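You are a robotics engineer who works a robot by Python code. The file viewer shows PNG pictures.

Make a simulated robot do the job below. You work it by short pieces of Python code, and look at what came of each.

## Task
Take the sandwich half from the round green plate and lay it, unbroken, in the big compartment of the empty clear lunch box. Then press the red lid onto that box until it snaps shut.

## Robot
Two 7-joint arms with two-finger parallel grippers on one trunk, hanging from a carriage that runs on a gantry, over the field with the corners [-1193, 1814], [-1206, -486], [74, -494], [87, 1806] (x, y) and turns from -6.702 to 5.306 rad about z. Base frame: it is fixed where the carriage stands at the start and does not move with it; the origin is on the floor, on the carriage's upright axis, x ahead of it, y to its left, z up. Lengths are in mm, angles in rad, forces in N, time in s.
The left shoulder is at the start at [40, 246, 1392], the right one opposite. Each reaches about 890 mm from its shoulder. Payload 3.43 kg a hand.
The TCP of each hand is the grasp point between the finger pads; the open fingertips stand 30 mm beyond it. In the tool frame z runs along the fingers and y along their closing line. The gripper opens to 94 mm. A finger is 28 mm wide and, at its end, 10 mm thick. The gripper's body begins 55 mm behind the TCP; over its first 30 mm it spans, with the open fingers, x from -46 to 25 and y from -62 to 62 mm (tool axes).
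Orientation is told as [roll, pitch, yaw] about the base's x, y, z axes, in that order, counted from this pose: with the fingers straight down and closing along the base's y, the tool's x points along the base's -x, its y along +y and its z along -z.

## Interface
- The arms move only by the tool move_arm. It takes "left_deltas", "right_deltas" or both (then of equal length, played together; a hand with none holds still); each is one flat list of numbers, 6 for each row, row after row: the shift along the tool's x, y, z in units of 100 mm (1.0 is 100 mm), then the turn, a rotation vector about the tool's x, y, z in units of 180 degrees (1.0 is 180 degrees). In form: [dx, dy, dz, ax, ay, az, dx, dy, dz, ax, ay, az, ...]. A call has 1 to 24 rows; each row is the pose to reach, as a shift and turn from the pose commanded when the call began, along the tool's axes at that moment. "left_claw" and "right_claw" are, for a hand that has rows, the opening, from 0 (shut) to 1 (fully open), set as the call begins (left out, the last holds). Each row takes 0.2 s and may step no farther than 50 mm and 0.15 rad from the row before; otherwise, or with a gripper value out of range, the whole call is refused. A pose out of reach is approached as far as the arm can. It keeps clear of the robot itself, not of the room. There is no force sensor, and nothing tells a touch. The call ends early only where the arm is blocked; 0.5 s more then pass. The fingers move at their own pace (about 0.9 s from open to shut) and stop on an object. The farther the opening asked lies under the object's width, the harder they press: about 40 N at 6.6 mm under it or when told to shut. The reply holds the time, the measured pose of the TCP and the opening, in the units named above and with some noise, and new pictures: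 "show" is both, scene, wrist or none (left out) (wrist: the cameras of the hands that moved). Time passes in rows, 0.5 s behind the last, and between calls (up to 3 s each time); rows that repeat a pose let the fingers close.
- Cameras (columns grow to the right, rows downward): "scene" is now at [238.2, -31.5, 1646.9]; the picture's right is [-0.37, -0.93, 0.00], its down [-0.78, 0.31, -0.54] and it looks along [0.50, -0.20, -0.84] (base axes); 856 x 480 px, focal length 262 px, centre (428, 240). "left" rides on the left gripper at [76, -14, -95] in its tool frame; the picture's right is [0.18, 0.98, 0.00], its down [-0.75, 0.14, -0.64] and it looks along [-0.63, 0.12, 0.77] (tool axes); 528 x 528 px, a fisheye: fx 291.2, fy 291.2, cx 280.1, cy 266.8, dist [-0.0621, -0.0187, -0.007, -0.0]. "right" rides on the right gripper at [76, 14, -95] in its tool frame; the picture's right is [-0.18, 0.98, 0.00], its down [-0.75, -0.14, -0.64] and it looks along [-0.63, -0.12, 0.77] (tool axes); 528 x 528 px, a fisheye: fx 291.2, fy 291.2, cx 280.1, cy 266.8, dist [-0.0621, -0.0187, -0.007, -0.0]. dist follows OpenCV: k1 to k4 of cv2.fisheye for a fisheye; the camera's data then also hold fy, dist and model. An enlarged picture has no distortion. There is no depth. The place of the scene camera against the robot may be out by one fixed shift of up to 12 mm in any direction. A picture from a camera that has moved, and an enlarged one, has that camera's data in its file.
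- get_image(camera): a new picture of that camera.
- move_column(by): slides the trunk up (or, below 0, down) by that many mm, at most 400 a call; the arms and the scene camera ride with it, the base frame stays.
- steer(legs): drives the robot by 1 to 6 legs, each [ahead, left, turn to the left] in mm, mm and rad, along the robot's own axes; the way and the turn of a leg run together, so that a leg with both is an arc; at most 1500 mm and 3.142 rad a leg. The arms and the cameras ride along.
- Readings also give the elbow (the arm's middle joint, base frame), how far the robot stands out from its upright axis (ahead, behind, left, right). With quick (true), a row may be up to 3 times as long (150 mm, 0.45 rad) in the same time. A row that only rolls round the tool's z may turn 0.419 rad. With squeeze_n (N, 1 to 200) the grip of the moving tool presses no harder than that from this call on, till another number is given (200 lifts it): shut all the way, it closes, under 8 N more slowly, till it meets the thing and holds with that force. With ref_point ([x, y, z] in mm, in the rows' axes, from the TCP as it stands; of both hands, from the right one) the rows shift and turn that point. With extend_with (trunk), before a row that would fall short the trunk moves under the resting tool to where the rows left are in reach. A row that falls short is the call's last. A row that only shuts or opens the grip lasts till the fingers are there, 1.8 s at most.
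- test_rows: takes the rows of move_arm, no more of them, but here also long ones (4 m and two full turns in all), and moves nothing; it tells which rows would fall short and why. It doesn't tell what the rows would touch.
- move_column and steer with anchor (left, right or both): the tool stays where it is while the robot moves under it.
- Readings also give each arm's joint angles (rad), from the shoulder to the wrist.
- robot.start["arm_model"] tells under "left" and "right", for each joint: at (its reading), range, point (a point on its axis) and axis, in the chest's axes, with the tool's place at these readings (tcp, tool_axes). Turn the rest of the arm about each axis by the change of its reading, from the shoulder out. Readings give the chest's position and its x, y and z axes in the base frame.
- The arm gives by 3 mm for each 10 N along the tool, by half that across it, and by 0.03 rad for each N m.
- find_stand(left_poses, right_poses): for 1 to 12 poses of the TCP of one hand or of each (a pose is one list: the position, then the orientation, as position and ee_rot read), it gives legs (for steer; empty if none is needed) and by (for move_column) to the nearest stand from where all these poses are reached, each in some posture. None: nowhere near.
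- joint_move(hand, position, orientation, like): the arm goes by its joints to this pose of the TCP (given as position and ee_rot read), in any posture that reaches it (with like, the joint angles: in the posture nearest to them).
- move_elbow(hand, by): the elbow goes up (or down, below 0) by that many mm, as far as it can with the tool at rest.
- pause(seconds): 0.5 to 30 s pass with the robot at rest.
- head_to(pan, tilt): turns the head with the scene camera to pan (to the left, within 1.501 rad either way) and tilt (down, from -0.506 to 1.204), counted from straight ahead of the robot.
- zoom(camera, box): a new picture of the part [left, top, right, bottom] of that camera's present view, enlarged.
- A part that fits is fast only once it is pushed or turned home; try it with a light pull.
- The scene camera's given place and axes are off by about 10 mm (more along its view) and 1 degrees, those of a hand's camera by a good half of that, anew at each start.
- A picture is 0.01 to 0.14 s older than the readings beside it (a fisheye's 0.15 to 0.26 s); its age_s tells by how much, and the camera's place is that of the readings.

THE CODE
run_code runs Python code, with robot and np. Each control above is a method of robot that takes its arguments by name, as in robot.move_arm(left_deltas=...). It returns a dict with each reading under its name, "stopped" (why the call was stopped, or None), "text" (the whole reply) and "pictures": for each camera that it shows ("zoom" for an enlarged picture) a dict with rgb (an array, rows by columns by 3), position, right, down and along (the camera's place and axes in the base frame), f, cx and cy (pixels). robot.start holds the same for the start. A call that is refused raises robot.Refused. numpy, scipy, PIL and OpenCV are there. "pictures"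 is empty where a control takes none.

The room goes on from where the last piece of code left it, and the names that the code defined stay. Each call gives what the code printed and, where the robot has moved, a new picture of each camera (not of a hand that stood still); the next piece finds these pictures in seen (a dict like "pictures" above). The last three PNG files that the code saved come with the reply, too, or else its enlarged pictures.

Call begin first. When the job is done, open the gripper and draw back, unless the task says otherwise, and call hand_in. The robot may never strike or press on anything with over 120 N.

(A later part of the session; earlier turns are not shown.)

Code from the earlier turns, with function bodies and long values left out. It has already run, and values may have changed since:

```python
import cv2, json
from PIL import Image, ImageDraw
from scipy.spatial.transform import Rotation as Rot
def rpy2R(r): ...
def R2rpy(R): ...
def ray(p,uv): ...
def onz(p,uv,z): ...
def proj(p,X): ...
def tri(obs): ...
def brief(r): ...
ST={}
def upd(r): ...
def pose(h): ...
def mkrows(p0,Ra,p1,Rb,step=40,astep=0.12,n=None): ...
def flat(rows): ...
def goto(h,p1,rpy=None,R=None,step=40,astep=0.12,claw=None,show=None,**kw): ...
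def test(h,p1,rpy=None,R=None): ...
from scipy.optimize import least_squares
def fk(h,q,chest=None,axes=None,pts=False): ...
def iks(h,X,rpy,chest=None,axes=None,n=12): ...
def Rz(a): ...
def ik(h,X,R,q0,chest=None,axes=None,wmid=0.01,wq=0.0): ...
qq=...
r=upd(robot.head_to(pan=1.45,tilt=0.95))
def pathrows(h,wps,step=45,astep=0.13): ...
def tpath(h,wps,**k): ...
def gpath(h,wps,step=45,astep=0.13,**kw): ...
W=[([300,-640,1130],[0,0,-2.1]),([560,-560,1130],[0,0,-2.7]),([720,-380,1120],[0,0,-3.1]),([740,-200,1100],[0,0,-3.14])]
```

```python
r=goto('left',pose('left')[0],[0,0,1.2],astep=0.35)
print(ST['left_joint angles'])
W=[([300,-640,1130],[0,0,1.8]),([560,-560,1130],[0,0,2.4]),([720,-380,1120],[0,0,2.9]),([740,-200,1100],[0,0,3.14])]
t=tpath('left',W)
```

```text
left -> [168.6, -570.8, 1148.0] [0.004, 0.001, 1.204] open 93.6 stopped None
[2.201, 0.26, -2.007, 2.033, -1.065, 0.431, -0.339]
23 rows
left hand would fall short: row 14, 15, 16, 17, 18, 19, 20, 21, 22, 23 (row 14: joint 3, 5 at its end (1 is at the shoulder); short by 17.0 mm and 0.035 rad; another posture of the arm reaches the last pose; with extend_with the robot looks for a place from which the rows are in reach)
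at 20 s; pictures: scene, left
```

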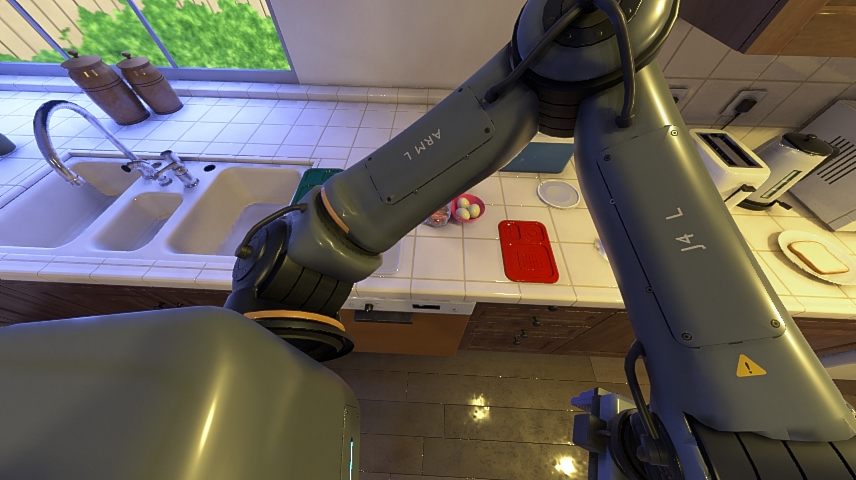

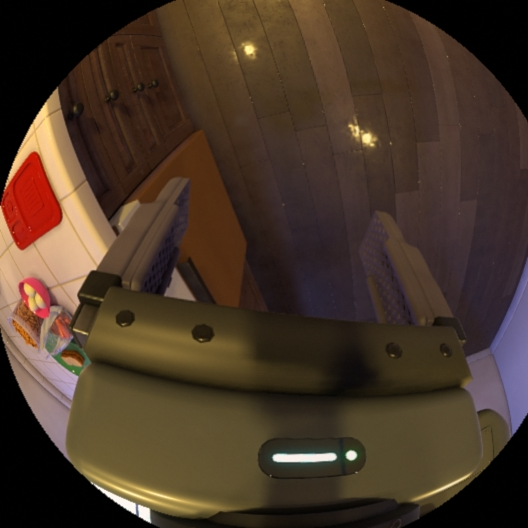

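```python
for X in ([740,-200,1130],[930,-210,920],[930,-210,1040],[610,-210,920],[610,-210,1020]):
    print(X); o=iks('left',X,[0,0,np.pi],n=10)
```

```text
[740, -200, 1130]
left [2.329 0.49  1.553 1.991 0.943 0.441 0.356] margin 0.52 elbow [ 535.901 -368.551 1527.651]
left [ 0.701  2.407 -1.245  1.983 -1.013  0.42  -0.347] margin 0.16 elbow [ 544.085  -15.514 1515.326]
[930, -210, 920]
left [-0.486  1.634 -0.552  0.842 -0.696  0.662 -0.566] margin 0.67 elbow [ 658.662 -167.309 1323.721]
left [ 0.259  1.559 -1.106  0.743 -0.909  0.575 -0.77 ] margin 0.56 elbow [ 657.324 -163.385 1304.514]
left [ 0.062  0.925  1.429  0.619 -1.086 -1.513 -2.124] margin 0.38 elbow [ 607.717 -164.858 1153.321]
left [ 0.559  0.945  1.234  0.443  1.235 -1.277  1.97 ] margin 0.23 elbow [ 623.541 -249.123 1189.587]
left [1.614 1.22  2.45  0.783 0.833 0.611 0.749] margin 0.12 elbow [ 655.835 -241.156 1312.03 ]
[930, -210, 1040]
left [ 0.019  1.923 -1.077  1.081 -0.689  0.761 -0.485] margin 0.64 elbow [ 645.192 -156.531 1423.214]
left [2.236 1.07  1.878 1.026 0.873 0.7   0.682] margin 0.59 elbow [ 644.708 -257.748 1408.719]
left [-0.262  2.017 -1.139  1.158 -0.194  0.837 -0.115] margin 0.55 elbow [ 640.37  -188.443 1445.034]
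left [ 0.329  0.822  1.511  1.07  -0.729 -2.007 -2.572] margin 0.00 elbow [ 596.483 -220.499 1136.109]
[610, -210, 920]
left [ 1.828  0.613  2.177  2.202  0.819 -0.23   0.332] margin 0.31 elbow [ 572.363 -415.776 1381.394]
left [ 2.358  0.881  2.137  2.223  0.311 -0.152  0.165] margin 0.29 elbow [ 617.284 -298.981 1458.341]
left [ 0.137  2.054 -1.419  2.224 -0.274 -0.149 -0.039] margin 0.29 elbow [ 628.227 -132.602 1461.342]
left [ 0.285 -0.239  1.721  2.213 -0.616 -2.007 -2.874] margin 0.00 elbow [ 283.89  -290.385 1007.69 ]
[610, -210, 1020]
left [ 2.094  0.469  1.848  2.374  0.882 -0.017  0.22 ] margin 0.14 elbow [ 536.248 -417.349 1468.67 ]
left [ 0.704  2.332 -1.499  2.378 -0.755 -0.001 -0.085] margin 0.14 elbow [ 562.584  -19.436 1494.304]
at 20 s; pictures: none, as the robot has not moved
```

```python
r=upd(robot.joint_move(hand='left',position=[760,-200,1150],orientation=[0,0,3.14],like=[0.4,2.3,-1.2,1.9,-0.8,0.45,-0.3])); brief(r)
```

```text
stopped None
time_s 24.6
left_position [760.6, -198.8, 1149.7]
left_ee_rot [0.002, 0.003, -3.143]
left_opening 93.6
right_position [-248.6, -582.2, 1181.1]
right_ee_rot [0.0, 0.0, -1.416]
right_opening 94.1
left_joint angles [0.604, 2.424, -1.206, 1.911, -0.97, 0.504, -0.37]
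right_joint angles [-0.161, 2.1, 0.302, 2.316, -1.272, 0.45, 2.51]
left_elbow [540.9, -31.9, 1533.0]
right_elbow [-442.7, -369.5, 1505.1]
robot x, y, heading [67.0, -190.8, -1.417]
chest position [70.1, -191.2, 1331.5]
at 25 s; pictures: scene, left
```

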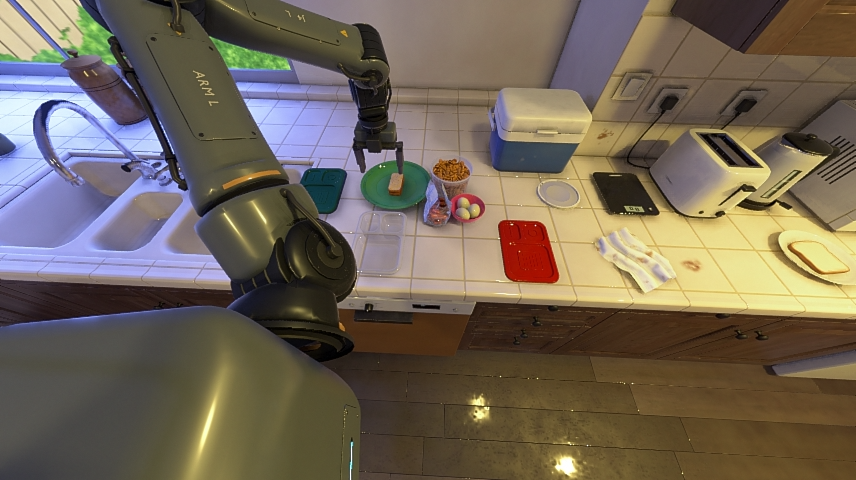

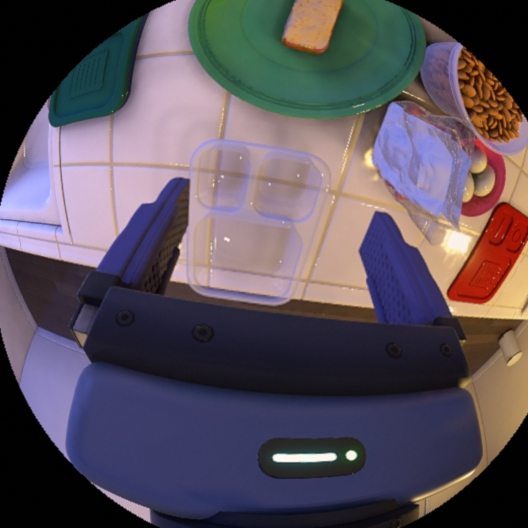

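```python
V=[]
def snap(h,tag=''):
    r=upd(robot.pause(seconds=0.5)); g=robot.get_image(camera=h); p=g['pictures'][h]
    p['tag']=tag; p['hand']=h; p['tcp']=np.array(ST[h+'_position']); p['rpy']=np.array(ST[h+'_ee_rot']); V.append(p); return p
p=snap('left')
for X,y in [([880,-200,1090],3.14),([820,-200,1090],2.3),([760,-160,1090],1.4),([680,-200,1090],2.4),([660,-200,1080],3.14),([720,-240,1090],4.3),([720,-220,1090],5.2),([760,-200,1120],4.0)]:
    r=goto('left',X,[0,0,y]); print(ST['left_joint angles'])
    if r['stopped']: break
    snap('left')
im=np.vstack([np.hstack([V[i+3*j]['rgb'] for i in range(3)]) for j in range(3)]); Image.fromarray(im).save('views.png')
```

```text
left -> [878.7, -201.6, 1090.1] [0.001, 0.001, 3.141] open 93.6 stopped None
[0.407, 2.094, -1.211, 1.368, -0.911, 0.607, -0.555]
left -> [821.4, -200.2, 1089.7] [-0.003, -0.006, 2.296] open 93.6 stopped None
[0.332, 2.262, -1.272, 1.679, -0.679, 0.564, -1.182]
left -> [758.5, -160.8, 1090.5] [-0.001, 0.001, 1.398] open 93.6 stopped None
[0.26, 2.443, -1.436, 1.944, -0.394, 0.497, -1.984]
left -> [679.9, -199.3, 1091.6] [-0.003, -0.001, 2.401] open 93.6 stopped None
[0.431, 2.503, -1.335, 2.22, -0.597, 0.326, -0.885]
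left -> [659.4, -198.5, 1078.3] [0.003, -0.002, 3.141] open 93.6 stopped None
[0.529, 2.484, -1.365, 2.278, -0.667, 0.255, -0.148]
left -> [721.1, -239.9, 1088.7] [-0.003, -0.002, -1.982] open 93.6 stopped None
[0.599, 2.316, -1.222, 2.042, -0.895, 0.337, 0.967]
left -> [719.9, -222.0, 1091.9] [-0.001, -0.004, -1.082] open 93.6 stopped None
[0.737, 2.332, -1.292, 2.051, -0.981, 0.305, 1.801]
left -> [759.9, -198.3, 1118.9] [-0.005, 0.006, -2.282] open 93.6 stopped None
[0.52, 2.398, -1.265, 1.923, -0.827, 0.473, 0.543]
at 46 s; pictures: scene, left, views.png
```

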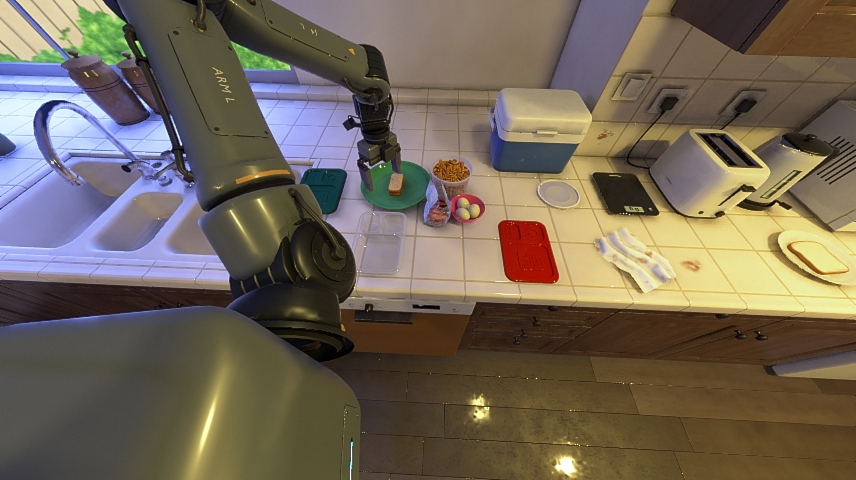

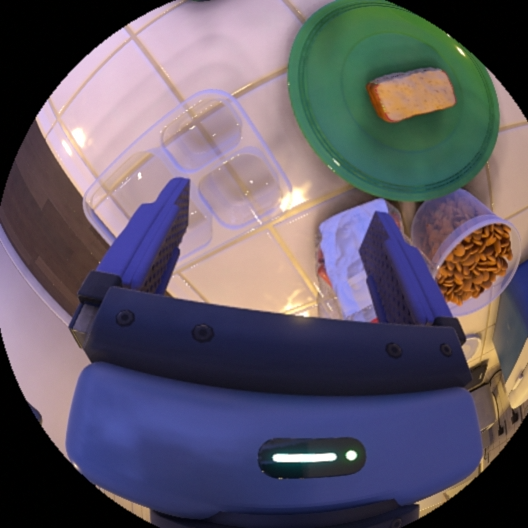

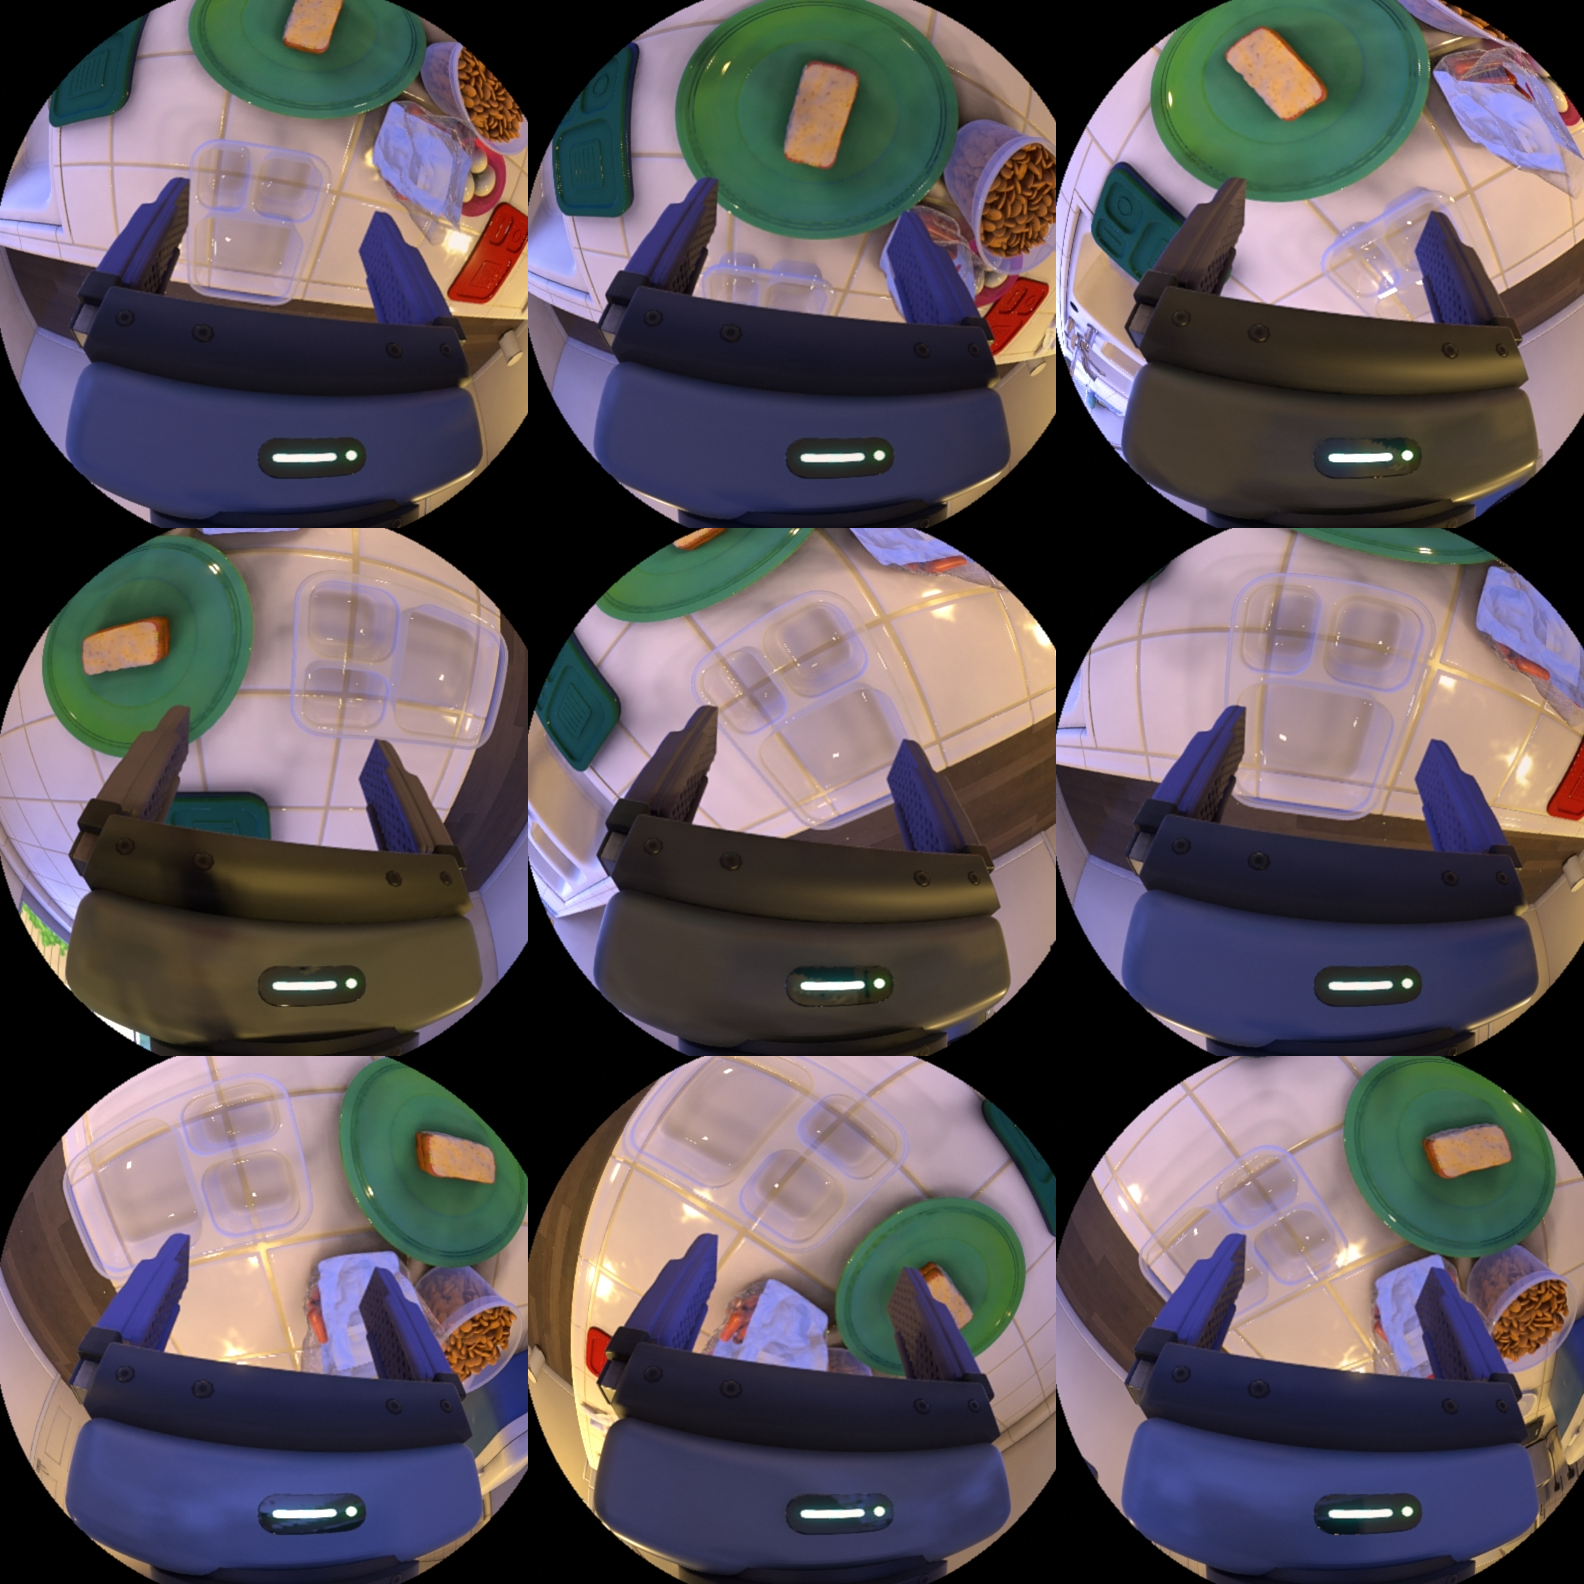

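```python
def ortho(p,z,xr,yr,s=1.0):
    # picture: up = +x, left = +y
    xs=np.arange(xr[1],xr[0],-1/s); ys=np.arange(yr[1],yr[0],-1/s)
    XX,YY=np.meshgrid(xs,ys,indexing='ij')
    uv=proj(p,np.stack([XX.ravel(),YY.ravel(),np.full(XX.size,z)],-1)).astype(np.float32).reshape(*XX.shape,2)
    return cv2.remap(p['rgb'],uv[...,0]-0.5,uv[...,1]-0.5,cv2.INTER_CUBIC)
def grid(im,xr,yr,s,st=50):
    im=im.copy()
    for x in range(int(np.ceil(xr[0]/st)*st),int(xr[1])+1,st):
        v=int(round((xr[1]-x)*s)); cv2.line(im,(0,v),(10,v),(255,255,0),1); cv2.putText(im,str(x),(12,v+4),0,0.35,(255,255,0),1)
    for y in range(int(np.ceil(yr[0]/st)*st),int(yr[1])+1,st):
        u=int(round((yr[1]-y)*s)); cv2.line(im,(u,0),(u,10),(255,255,0),1); cv2.putText(im,str(y),(u-14,22),0,0.35,(255,255,0),1)
    return im
xr=(480,1060); yr=(-480,40)
im=np.vstack([np.hstack([grid(ortho(V[i+3*j],895,xr,yr),xr,yr,1) for i in range(3)]) for j in range(3)]); Image.fromarray(im).save('views.png')
print(V[3]['position'],V[3]['right'],V[3]['tcp'],V[3]['rpy'])
```

```text
[ 760.6 -237.6 1186. ] [-1.    -0.014  0.001] [ 758.9 -161.  1090.7] [ 0.    -0.001  1.402]
at 46 s; pictures: views.png
```

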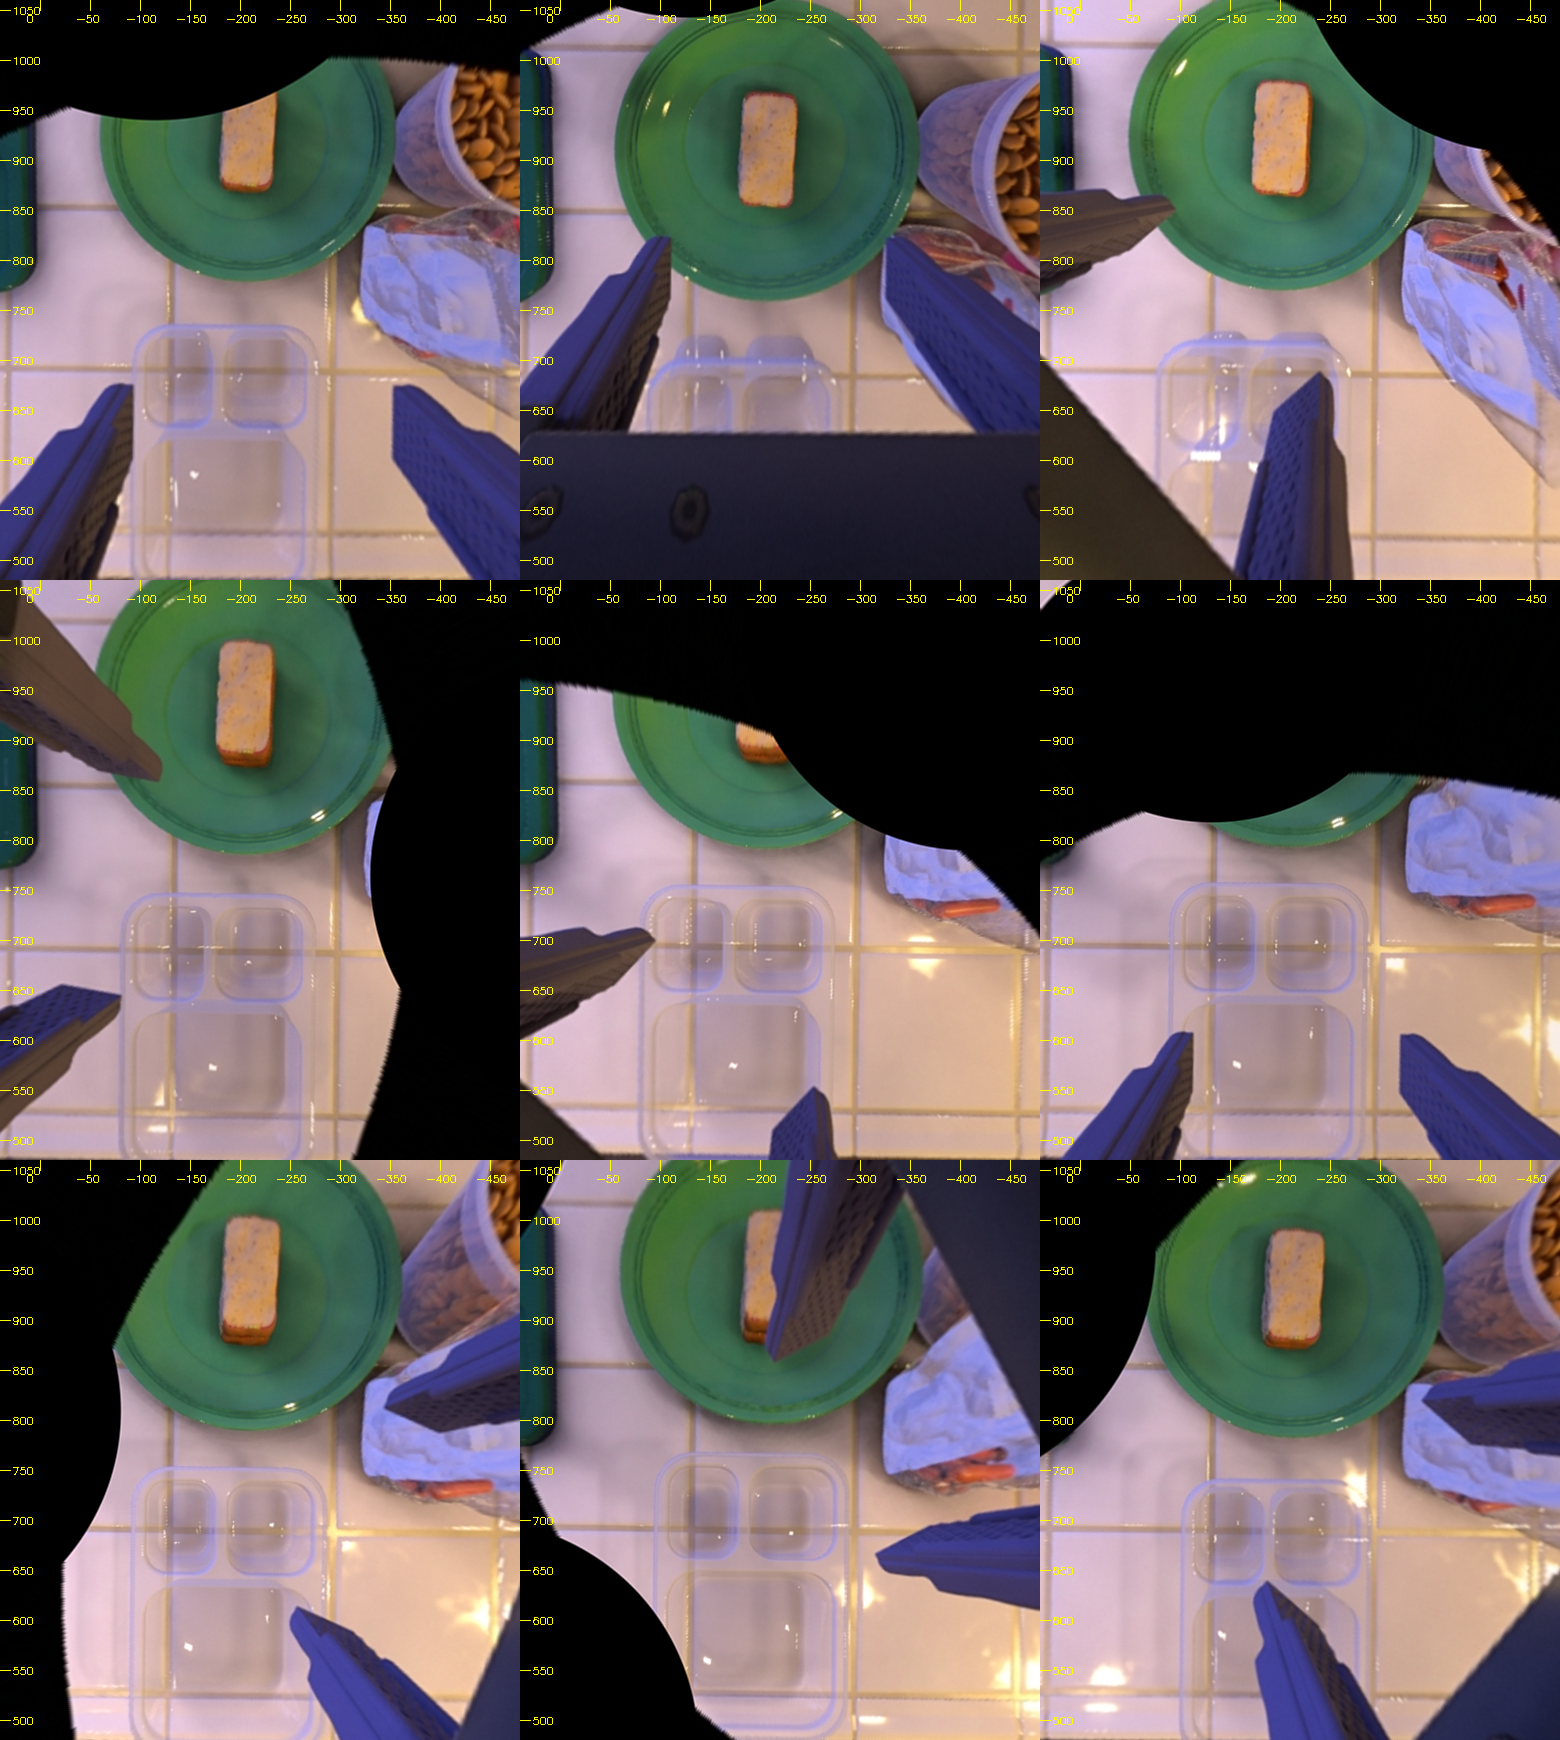

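```python
for X,rp in [([760,-200,1100],[0.45,0,3.14]),([760,-200,1100],[-0.3,0,3.14]),([720,-200,1100],[0,-0.5,3.14]),([740,-200,1100],[0,0.25,3.14])]:
    r=goto('left',X,rp); print(ST['left_joint angles'])
    if r['stopped']: break
    snap('left')
r=goto('left',[760,-200,1100],[0,0,3.14])
from scipy.ndimage import map_coordinates, gaussian_filter1d
def corr(p,c):
    # c: 6 numbers, camera-frame rotvec and translation
    q=dict(p); Rc=np.array([p['right'],p['down'],p['along']]).T
    U,_,Vt=np.linalg.svd(Rc); Rc=U@Vt
    q['position']=np.array(p['position'])+Rc@c[3:6]
    Rn=Rc@Rot.from_rotvec(c[:3]).as_matrix()
    q['right'],q['down'],q['along']=Rn.T
    return q
def samp(p,P,ch=None):
    uv=proj(p,P.reshape(-1,3))
    out=np.stack([map_coordinates(p['rgb'][...,k].astype(float),[uv[:,1]-0.5,uv[:,0]-0.5],order=1,cval=0) for k in range(3)],-1)
    return out.reshape(*P.shape[:-1],3)
G=dict(x0=692.,y0=-294.,a=0.,px=163.,py=163.,z=895.)
def gridpts(p,G,win=9,ir=(-1,0,1),jr=range(-5,3)):
    ex=np.array([np.cos(G['a']),np.sin(G['a']),0]); ey=np.array([-ex[1],ex[0],0]); o=np.array([G['x0'],G['y0'],G['z']])
    out=[]; offs=np.arange(-win-8,win+8.01,0.5); al=np.arange(-8,8.1,2)
    def one(c,n,t,kind,idx):
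        if np.linalg.norm(c-p['position'])>520: return
        P=c+offs[:,None,None]*n+al[None,:,None]*t
        I=samp(p,P)
        if I[...,0].min()<90: return
        m=I.mean(1)
        if (m[:,0]<m[:,1]).any(): return
        f=np.log(m[:,2]+1)-0.6*np.log(m[:,0]+1)
        g=gaussian_filter1d(f,3.0)
        resp=0.5*(np.roll(g,13)+np.roll(g,-13))-g
        resp[:16]=0; resp[-16:]=0
        k=resp.argmax()
        if resp[k]<0.05 or k<=16 or k>=len(resp)-17: return
        if abs(g[k+13]-g[k-13])>0.6*resp[k]: return
        d=offs[k]+0.25*(resp[k-1]-resp[k+1])/(resp[k-1]-2*resp[k]+resp[k+1])
        out.append((kind,idx,*proj(p,c+d*n)[0]))
    for i in ir:
        for s in np.arange(min(jr)*G['py'],max(jr)*G['py'],18):
            if abs((s/G['py']+0.5)%1-0.5)*G['py']<14: continue
            one(o+i*G['px']*ex+s*ey,ex,ey,0,i)
    for j in jr:
        for s in np.arange(-G['px'],2*G['px'],18):
            if abs((s/G['px']+0.5)%1-0.5)*G['px']<14: continue
            one(o+j*G['py']*ey+s*ex,ey,ex,1,j)
    return np.array(out).reshape(-1,4)
def rays(p,uv):
    xd=(uv[:,0]-p['cx'])/p['f']; yd=(uv[:,1]-p['cy'])/p.get('fy',p['f'])
    if p.get('model')=='fisheye':
        td=np.hypot(xd,yd); k=p['dist']; t=td.copy()
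        for _ in range(12):
            t-=(t*(1+k[0]*t**2+k[1]*t**4+k[2]*t**6)-td)/(1+3*k[0]*t**2+5*k[1]*t**4+7*k[2]*t**6)
        c=np.stack([np.sin(t)*xd/td,np.sin(t)*yd/td,np.cos(t)],-1)
    else: c=np.stack([xd,yd,np.ones_like(xd)],-1)
    return c@np.array([p['right'],p['down'],p['along']])
def onzs(p,uv,z):
    d=rays(p,np.atleast_2d(np.array(uv,float))); o=np.array(p['position']); return o+d*((z-o[2])/d[:,2:3])
CAL={'left':np.zeros(6),'right':np.zeros(6)}
def calib(views,G,win=9):
    obs=[gridpts(corr(p,CAL[p['hand']]),G,win) for p in views]
    print([len(o) for o in obs])
    n=len(views); keys=list(G)
    def f(v,full=False):
        g=dict(zip(keys,v[:6])); cal={'left':v[6:12],'right':v[12:18]}; res=[]
        ex=np.array([np.cos(g['a']),np.sin(g['a']),0]); ey=np.array([-ex[1],ex[0],0]); o=np.array([g['x0'],g['y0'],g['z']])
        for k,(p,ob) in enumerate(zip(views,obs)):
            if len(ob)==0: continue
            X=onzs(corr(p,cal[p['hand']]+v[18+6*k:24+6*k]),ob[:,2:],g['z'])-o
            res.append(np.where(ob[:,0]==0,X@ex-ob[:,1]*g['px'],X@ey-ob[:,1]*g['py']))
        res=np.concatenate(res)
        if full: return res
        res=np.sign(res)*np.sqrt(np.log1p((res/0.6)**2))
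        pr=np.r_[v[6:18]/np.tile([.01]*3+[5]*3,2),v[18:]/np.tile([.0015]*3+[.6]*3,n)]
        return np.r_[res,pr]
    v0=np.r_[[G[k] for k in keys],CAL['left'],CAL['right'],np.zeros(6*n)]
    sc=np.r_[[1,1,.003,1,1,1],np.tile([.003]*3+[1]*3,2+n)]
    s=least_squares(f,v0,x_scale=sc,max_nfev=30)
    G.update(zip(keys,s.x[:6])); CAL['left']=s.x[6:12]; CAL['right']=s.x[12:18]
    for k,p in enumerate(views): p['own']=s.x[18+6*k:24+6*k]
    sd=np.sqrt(np.diag(np.linalg.inv(s.jac.T@s.jac)))
    print({k:round(float(v),3) for k,v in G.items()},CAL,'med res',np.median(np.abs(f(s.x,True))),'sd',sd[:18])
calib(V,G); calib(V,G,win=4)
```

```text
left -> [758.7, -201.1, 1100.9] [0.452, 0.001, 3.136] open 93.6 stopped None
[0.754, 2.477, -1.632, 1.923, -0.326, 0.583, -0.356]
left -> [761.7, -199.9, 1100.7] [-0.303, -0.001, -3.138] open 93.6 stopped None
[0.105, 2.334, -1.061, 1.888, -0.862, 0.461, -0.188]
left -> [719.1, -199.4, 1099.3] [0.005, -0.503, 3.137] open 93.6 stopped None
[0.229, 2.25, -1.253, 1.703, -0.784, 1.026, -0.414]
left -> [740.7, -201.4, 1101.2] [0.0, 0.249, 3.141] open 93.6 stopped None
[0.476, 2.487, -1.337, 2.175, -0.607, 0.103, -0.175]
left -> [760.4, -198.3, 1100.1] [0.004, 0.005, 3.139] open 93.6 stopped None
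[57, 20, 51, 53, 63, 74, 41, 51, 62, 57, 39, 65, 43]
{'x0': 692.048, 'y0': -290.017, 'a': -0.007, 'px': 155.947, 'py': 156.61, 'z': 912.622} {'left': array([-0.005,  0.007, -0.002, -1.04 ,  4.892, -2.511]), 'right': array([ 0.,  0., -0., -0.,  0., -0.])} med res 0.23456733909315097 sd [0.396 0.422 0.002 0.552 0.551 1.199 0.001 0.002 0.002 0.338 0.688 0.814
 0.01  0.01  0.01  5.    5.    5.   ]
[61, 15, 47, 49, 63, 70, 42, 50, 60, 53, 42, 67, 45]
{'x0': 692.079, 'y0': -289.868, 'a': -0.008, 'px': 155.96, 'py': 156.626, 'z': 912.546} {'left': array([-0.005,  0.007, -0.002, -0.846,  4.779, -2.463]), 'right': array([ 0., -0., -0., -0.,  0., -0.])} med res 0.2255970426165672 sd [0.393 0.423 0.002 0.56  0.558 1.213 0.001 0.001 0.002 0.329 0.701 0.823
 0.01  0.01  0.01  5.    5.    5.   ]
at 57 s; pictures: scene, left
```

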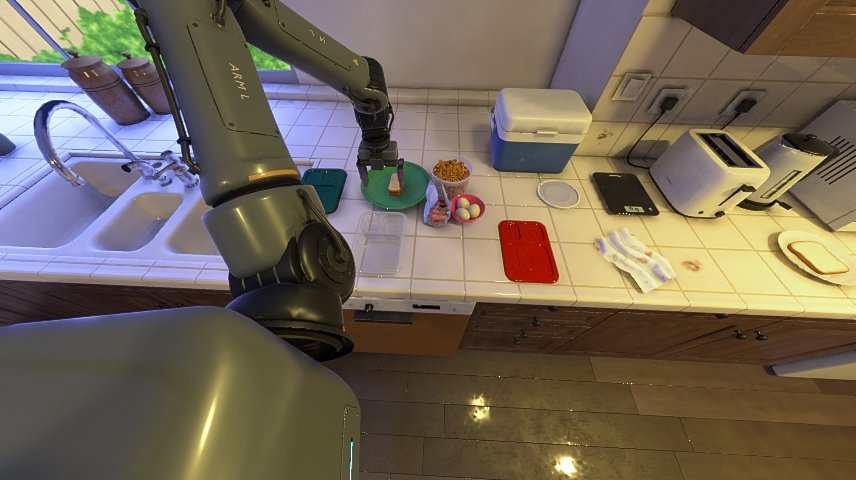

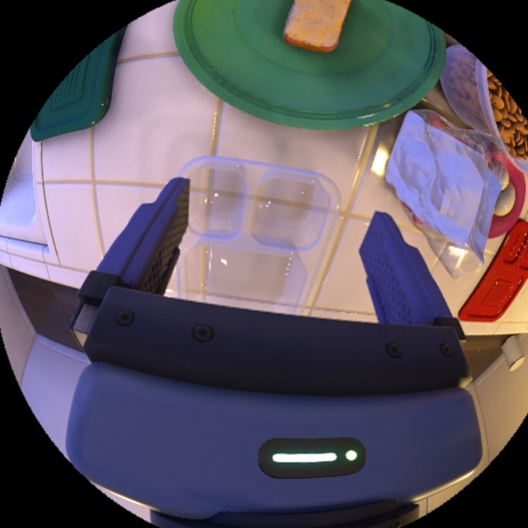

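```python
def cv_(p): return corr(p,CAL[p['hand']]+p.get('own',np.zeros(6)))
def sweep(views,xr,yr,zs,s=1.5,hp=4):
    out=[]
    for z in zs:
        L=[]
        for p in views:
            g=ortho(p,z,xr,yr,s).astype(np.float32); g=np.log(g+5)
            g=cv2.GaussianBlur(g,(0,0),1.0)-cv2.GaussianBlur(g,(0,0),hp*s); g=g.ravel(); L.append((g-g.mean())/g.std())
        L=np.array(L); C=L@L.T/L.shape[1]; n=len(L); out.append((C.sum()-n)/(n*n-n))
    return np.array(out)
vs=[cv_(V[i]) for i in (1,2,3,6,8)]
zs=np.arange(925,965,2.); print('sandwich top',np.c_[zs,sweep(vs,(880,960),(-228,-188),zs)].T)
vb=[cv_(V[i]) for i in (0,3,4,5,6,7,8)]
zs=np.arange(940,975,2.); print('box rim',np.c_[zs,sweep(vb,(640,745),(-262,-130),zs)].T)
zs=np.arange(915,950,2.); print('plate rim',np.c_[zs,sweep(vs,(780,820),(-260,-150),zs)].T)
zs=np.arange(905,935,2.); print('plate floor',np.c_[zs,sweep(vs,(890,950),(-160,-120),zs)].T)
```

```text
sandwich top [[925.    927.    929.    931.    933.    935.    937.    939.    941.
  943.    945.    947.    949.    951.    953.    955.    957.    959.
  961.    963.   ]
 [  0.12    0.134   0.147   0.16    0.172   0.188   0.223   0.296   0.423
    0.579   0.735   0.808   0.777   0.673   0.542   0.41    0.298   0.215
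    0.159   0.122]]
box rim [[940.    942.    944.    946.    948.    950.    952.    954.    956.
  958.    960.    962.    964.    966.    968.    970.    972.    974.   ]
 [  0.098   0.097   0.1     0.108   0.121   0.139   0.16    0.184   0.208
    0.23    0.246   0.248   0.233   0.207   0.179   0.152   0.124   0.099]]
plate rim [[915.    917.    919.    921.    923.    925.    927.    929.    931.
  933.    935.    937.    939.    941.    943.    945.    947.    949.   ]
 [  0.106   0.099   0.095   0.096   0.102   0.118   0.148   0.192   0.246
    0.322   0.432   0.545   0.59    0.534   0.406   0.264   0.167   0.129]]
plate floor [[905.    907.    909.    911.    913.    915.    917.    919.    921.
  923.    925.    927.    929.    931.    933.   ]
 [  0.116   0.188   0.283   0.375   0.417   0.466   0.52    0.53    0.487
    0.4     0.296   0.2     0.125   0.074   0.044]]
at 57 s; pictures: none, as the robot has not moved
```

```python
xr=(850,1000); yr=(-270,-140); s=4
a=grid(ortho(cv_(V[1]),947.5,xr,yr,s),xr,yr,s,10); b=grid(ortho(cv_(V[2]),947.5,xr,yr,s),xr,yr,s,10)
Image.fromarray(np.hstack([a,b])).save('sand.png')
xr=(490,770); yr=(-290,-90); s=3
def st(im):
    lo,hi=np.percentile(im,[8,97]); return np.clip((im.astype(float)-lo)/(hi-lo)*255,0,255).astype(np.uint8)
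ims=[ortho(p,961,xr,yr,s) for p in vb]
med=np.median(np.array(ims),0).astype(np.uint8)
Image.fromarray(np.hstack([grid(st(med),xr,yr,s,20),grid(st(ims[3]),xr,yr,s,20)])).save('box.png')
```

```text
at 57 s; pictures: sand.png, box.png
```

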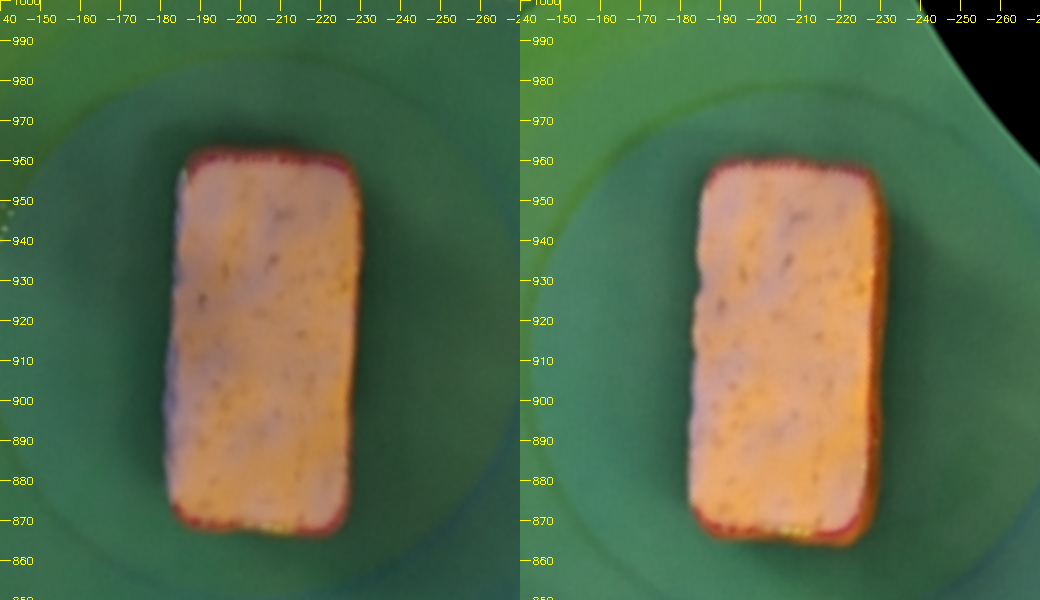

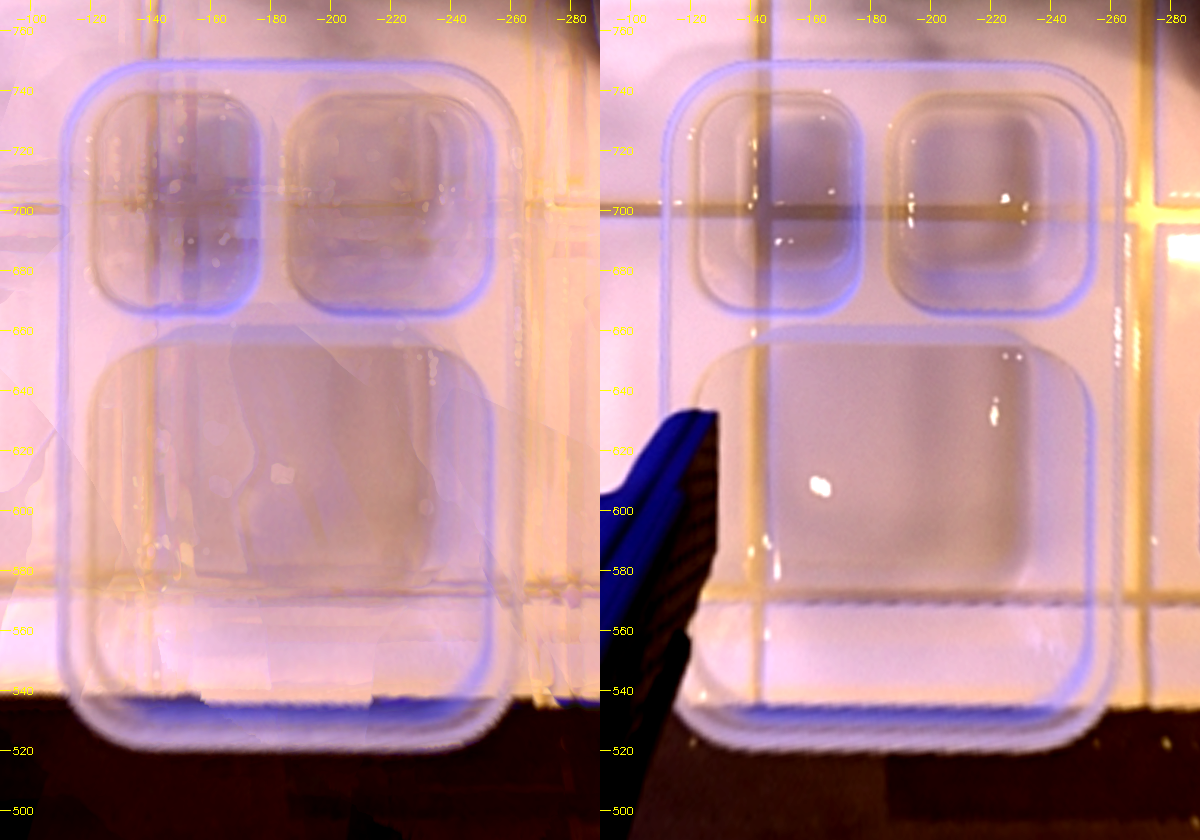

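```python
xr=(490,770); yr=(-290,-90); s=3
ims=[ortho(p,915,xr,yr,s) for p in vb]
med=np.median(np.array(ims),0).astype(np.uint8)
Image.fromarray(np.hstack([grid(st(med),xr,yr,s,20),grid(st(ims[3]),xr,yr,s,20),grid(st(ims[5]),xr,yr,s,20)])).save('box.png')
z=robot.zoom(camera='scene',box=[355,150,435,215])['pictures']['zoom']; Image.fromarray(z['rgb']).save('z1.png')
z=robot.zoom(camera='left',box=[265,0,365,100])['pictures']['zoom']; Image.fromarray(z['rgb']).save('z2.png')
```

```text
at 57 s; pictures: box.png, z1.png, z2.png
```

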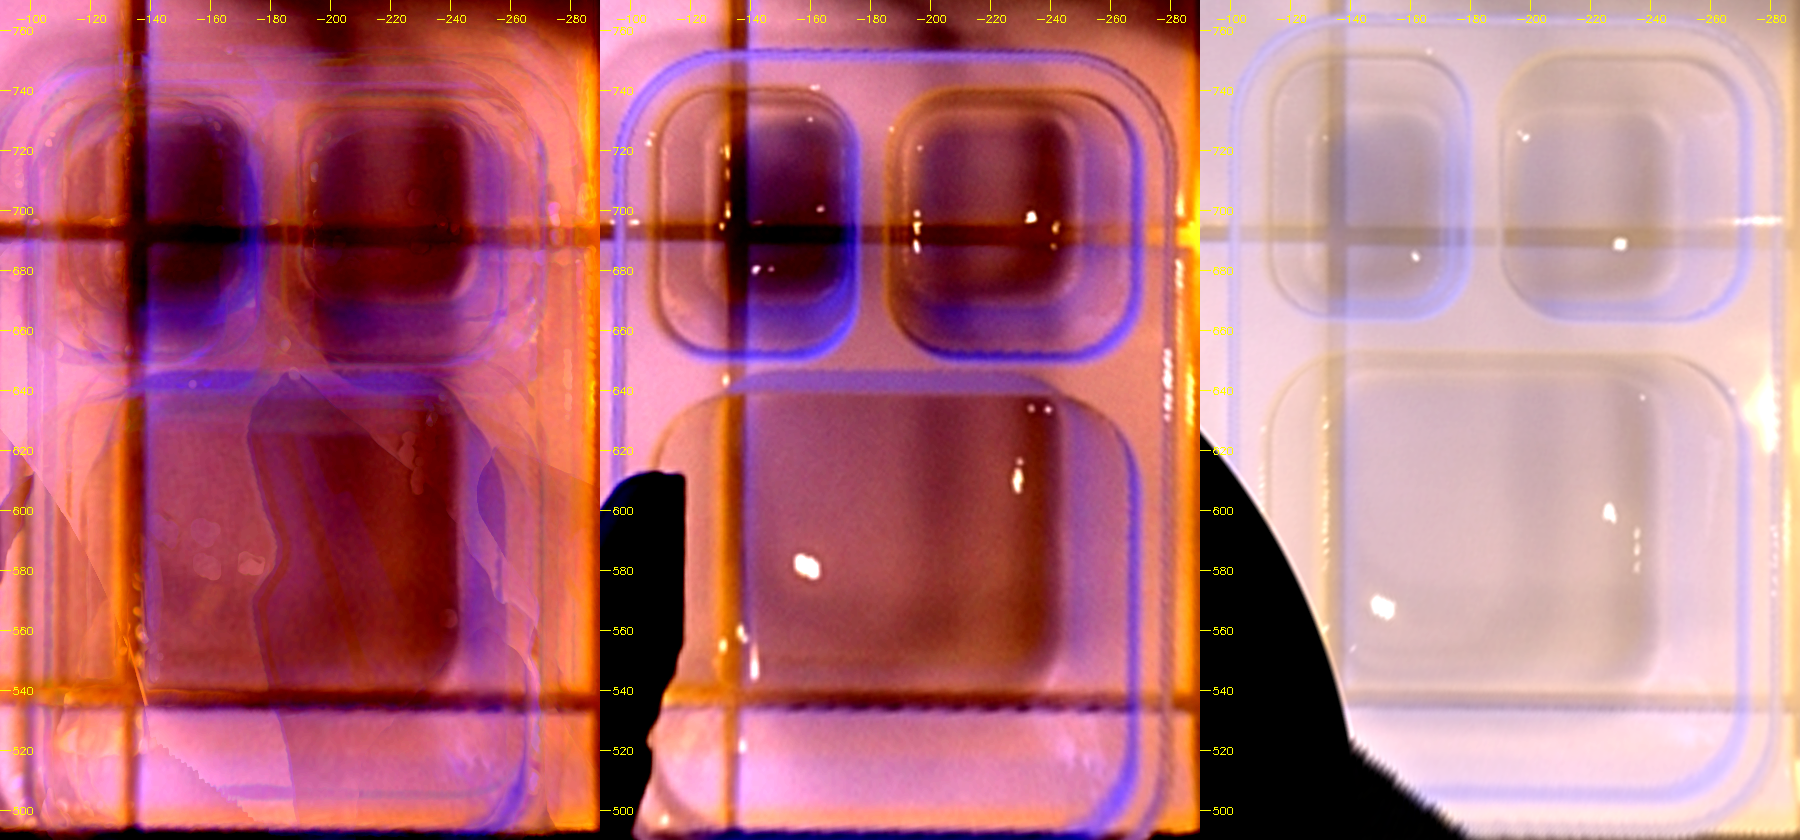

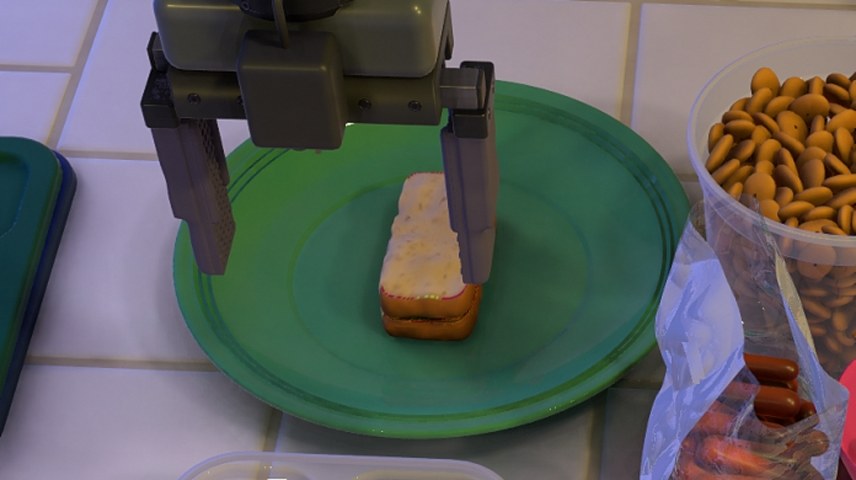

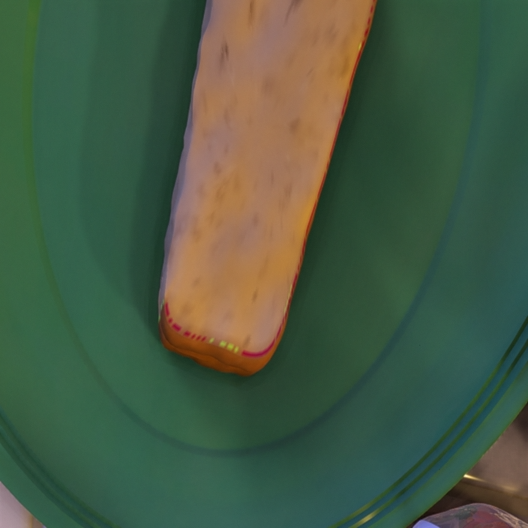

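```python
SY=np.pi-0.038
r=goto('left',[914,-206,1060],[0,0,SY],claw=0.75)
t=test('left',[914,-206,950],[0,0,SY])
r=goto('left',[914,-206,995],[0,0,SY],step=25); print(ST['left_joint angles'])
p=snap('left')
def overlay(p,polys,sc=2,col=(255,255,0)):
    im=cv2.resize(p['rgb'],None,fx=sc,fy=sc,interpolation=cv2.INTER_CUBIC)
    for P in polys:
        P=np.array(P,float); Q=np.concatenate([np.linspace(P[i],P[i+1],8) for i in range(len(P)-1)])
        uv=proj(p,Q)*sc-0.5
        cv2.polylines(im,[np.round(uv*16).astype(np.int32)],False,col,1,cv2.LINE_AA,4)
    return im
def tips(p,op):
    R=rpy2R(p['rpy']); out=[]
    for sg in(1,-1):
        out.append([p['tcp']+R@np.array(v) for v in [(14,sg*op/2,0),(14,sg*op/2,30),(-14,sg*op/2,30),(-14,sg*op/2,0)]])
    return out
def rect(c,a,b,ang,z):
    return [np.r_[np.array(c)+Rz(ang)[:2,:2]@np.array([i*a/2,j*b/2]),z] for i,j in[(1,1),(1,-1),(-1,-1),(-1,1),(1,1)]]
Image.fromarray(overlay(cv_(p),tips(p,ST['left_opening'])+[rect((914,-206),94,46,-0.038,947.5)])).save('ov.png')
```

```text
left -> [911.6, -206.3, 1057.3] [-0.003, 0.001, 3.101] open 70.8 stopped None
every row is in reach
left -> [914.9, -204.0, 996.3] [-0.003, 0.002, 3.101] open 70.8 stopped None
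[0.098, 1.873, -1.168, 1.134, -0.632, 0.665, -0.489]
at 60 s; pictures: scene, left, ov.png
```

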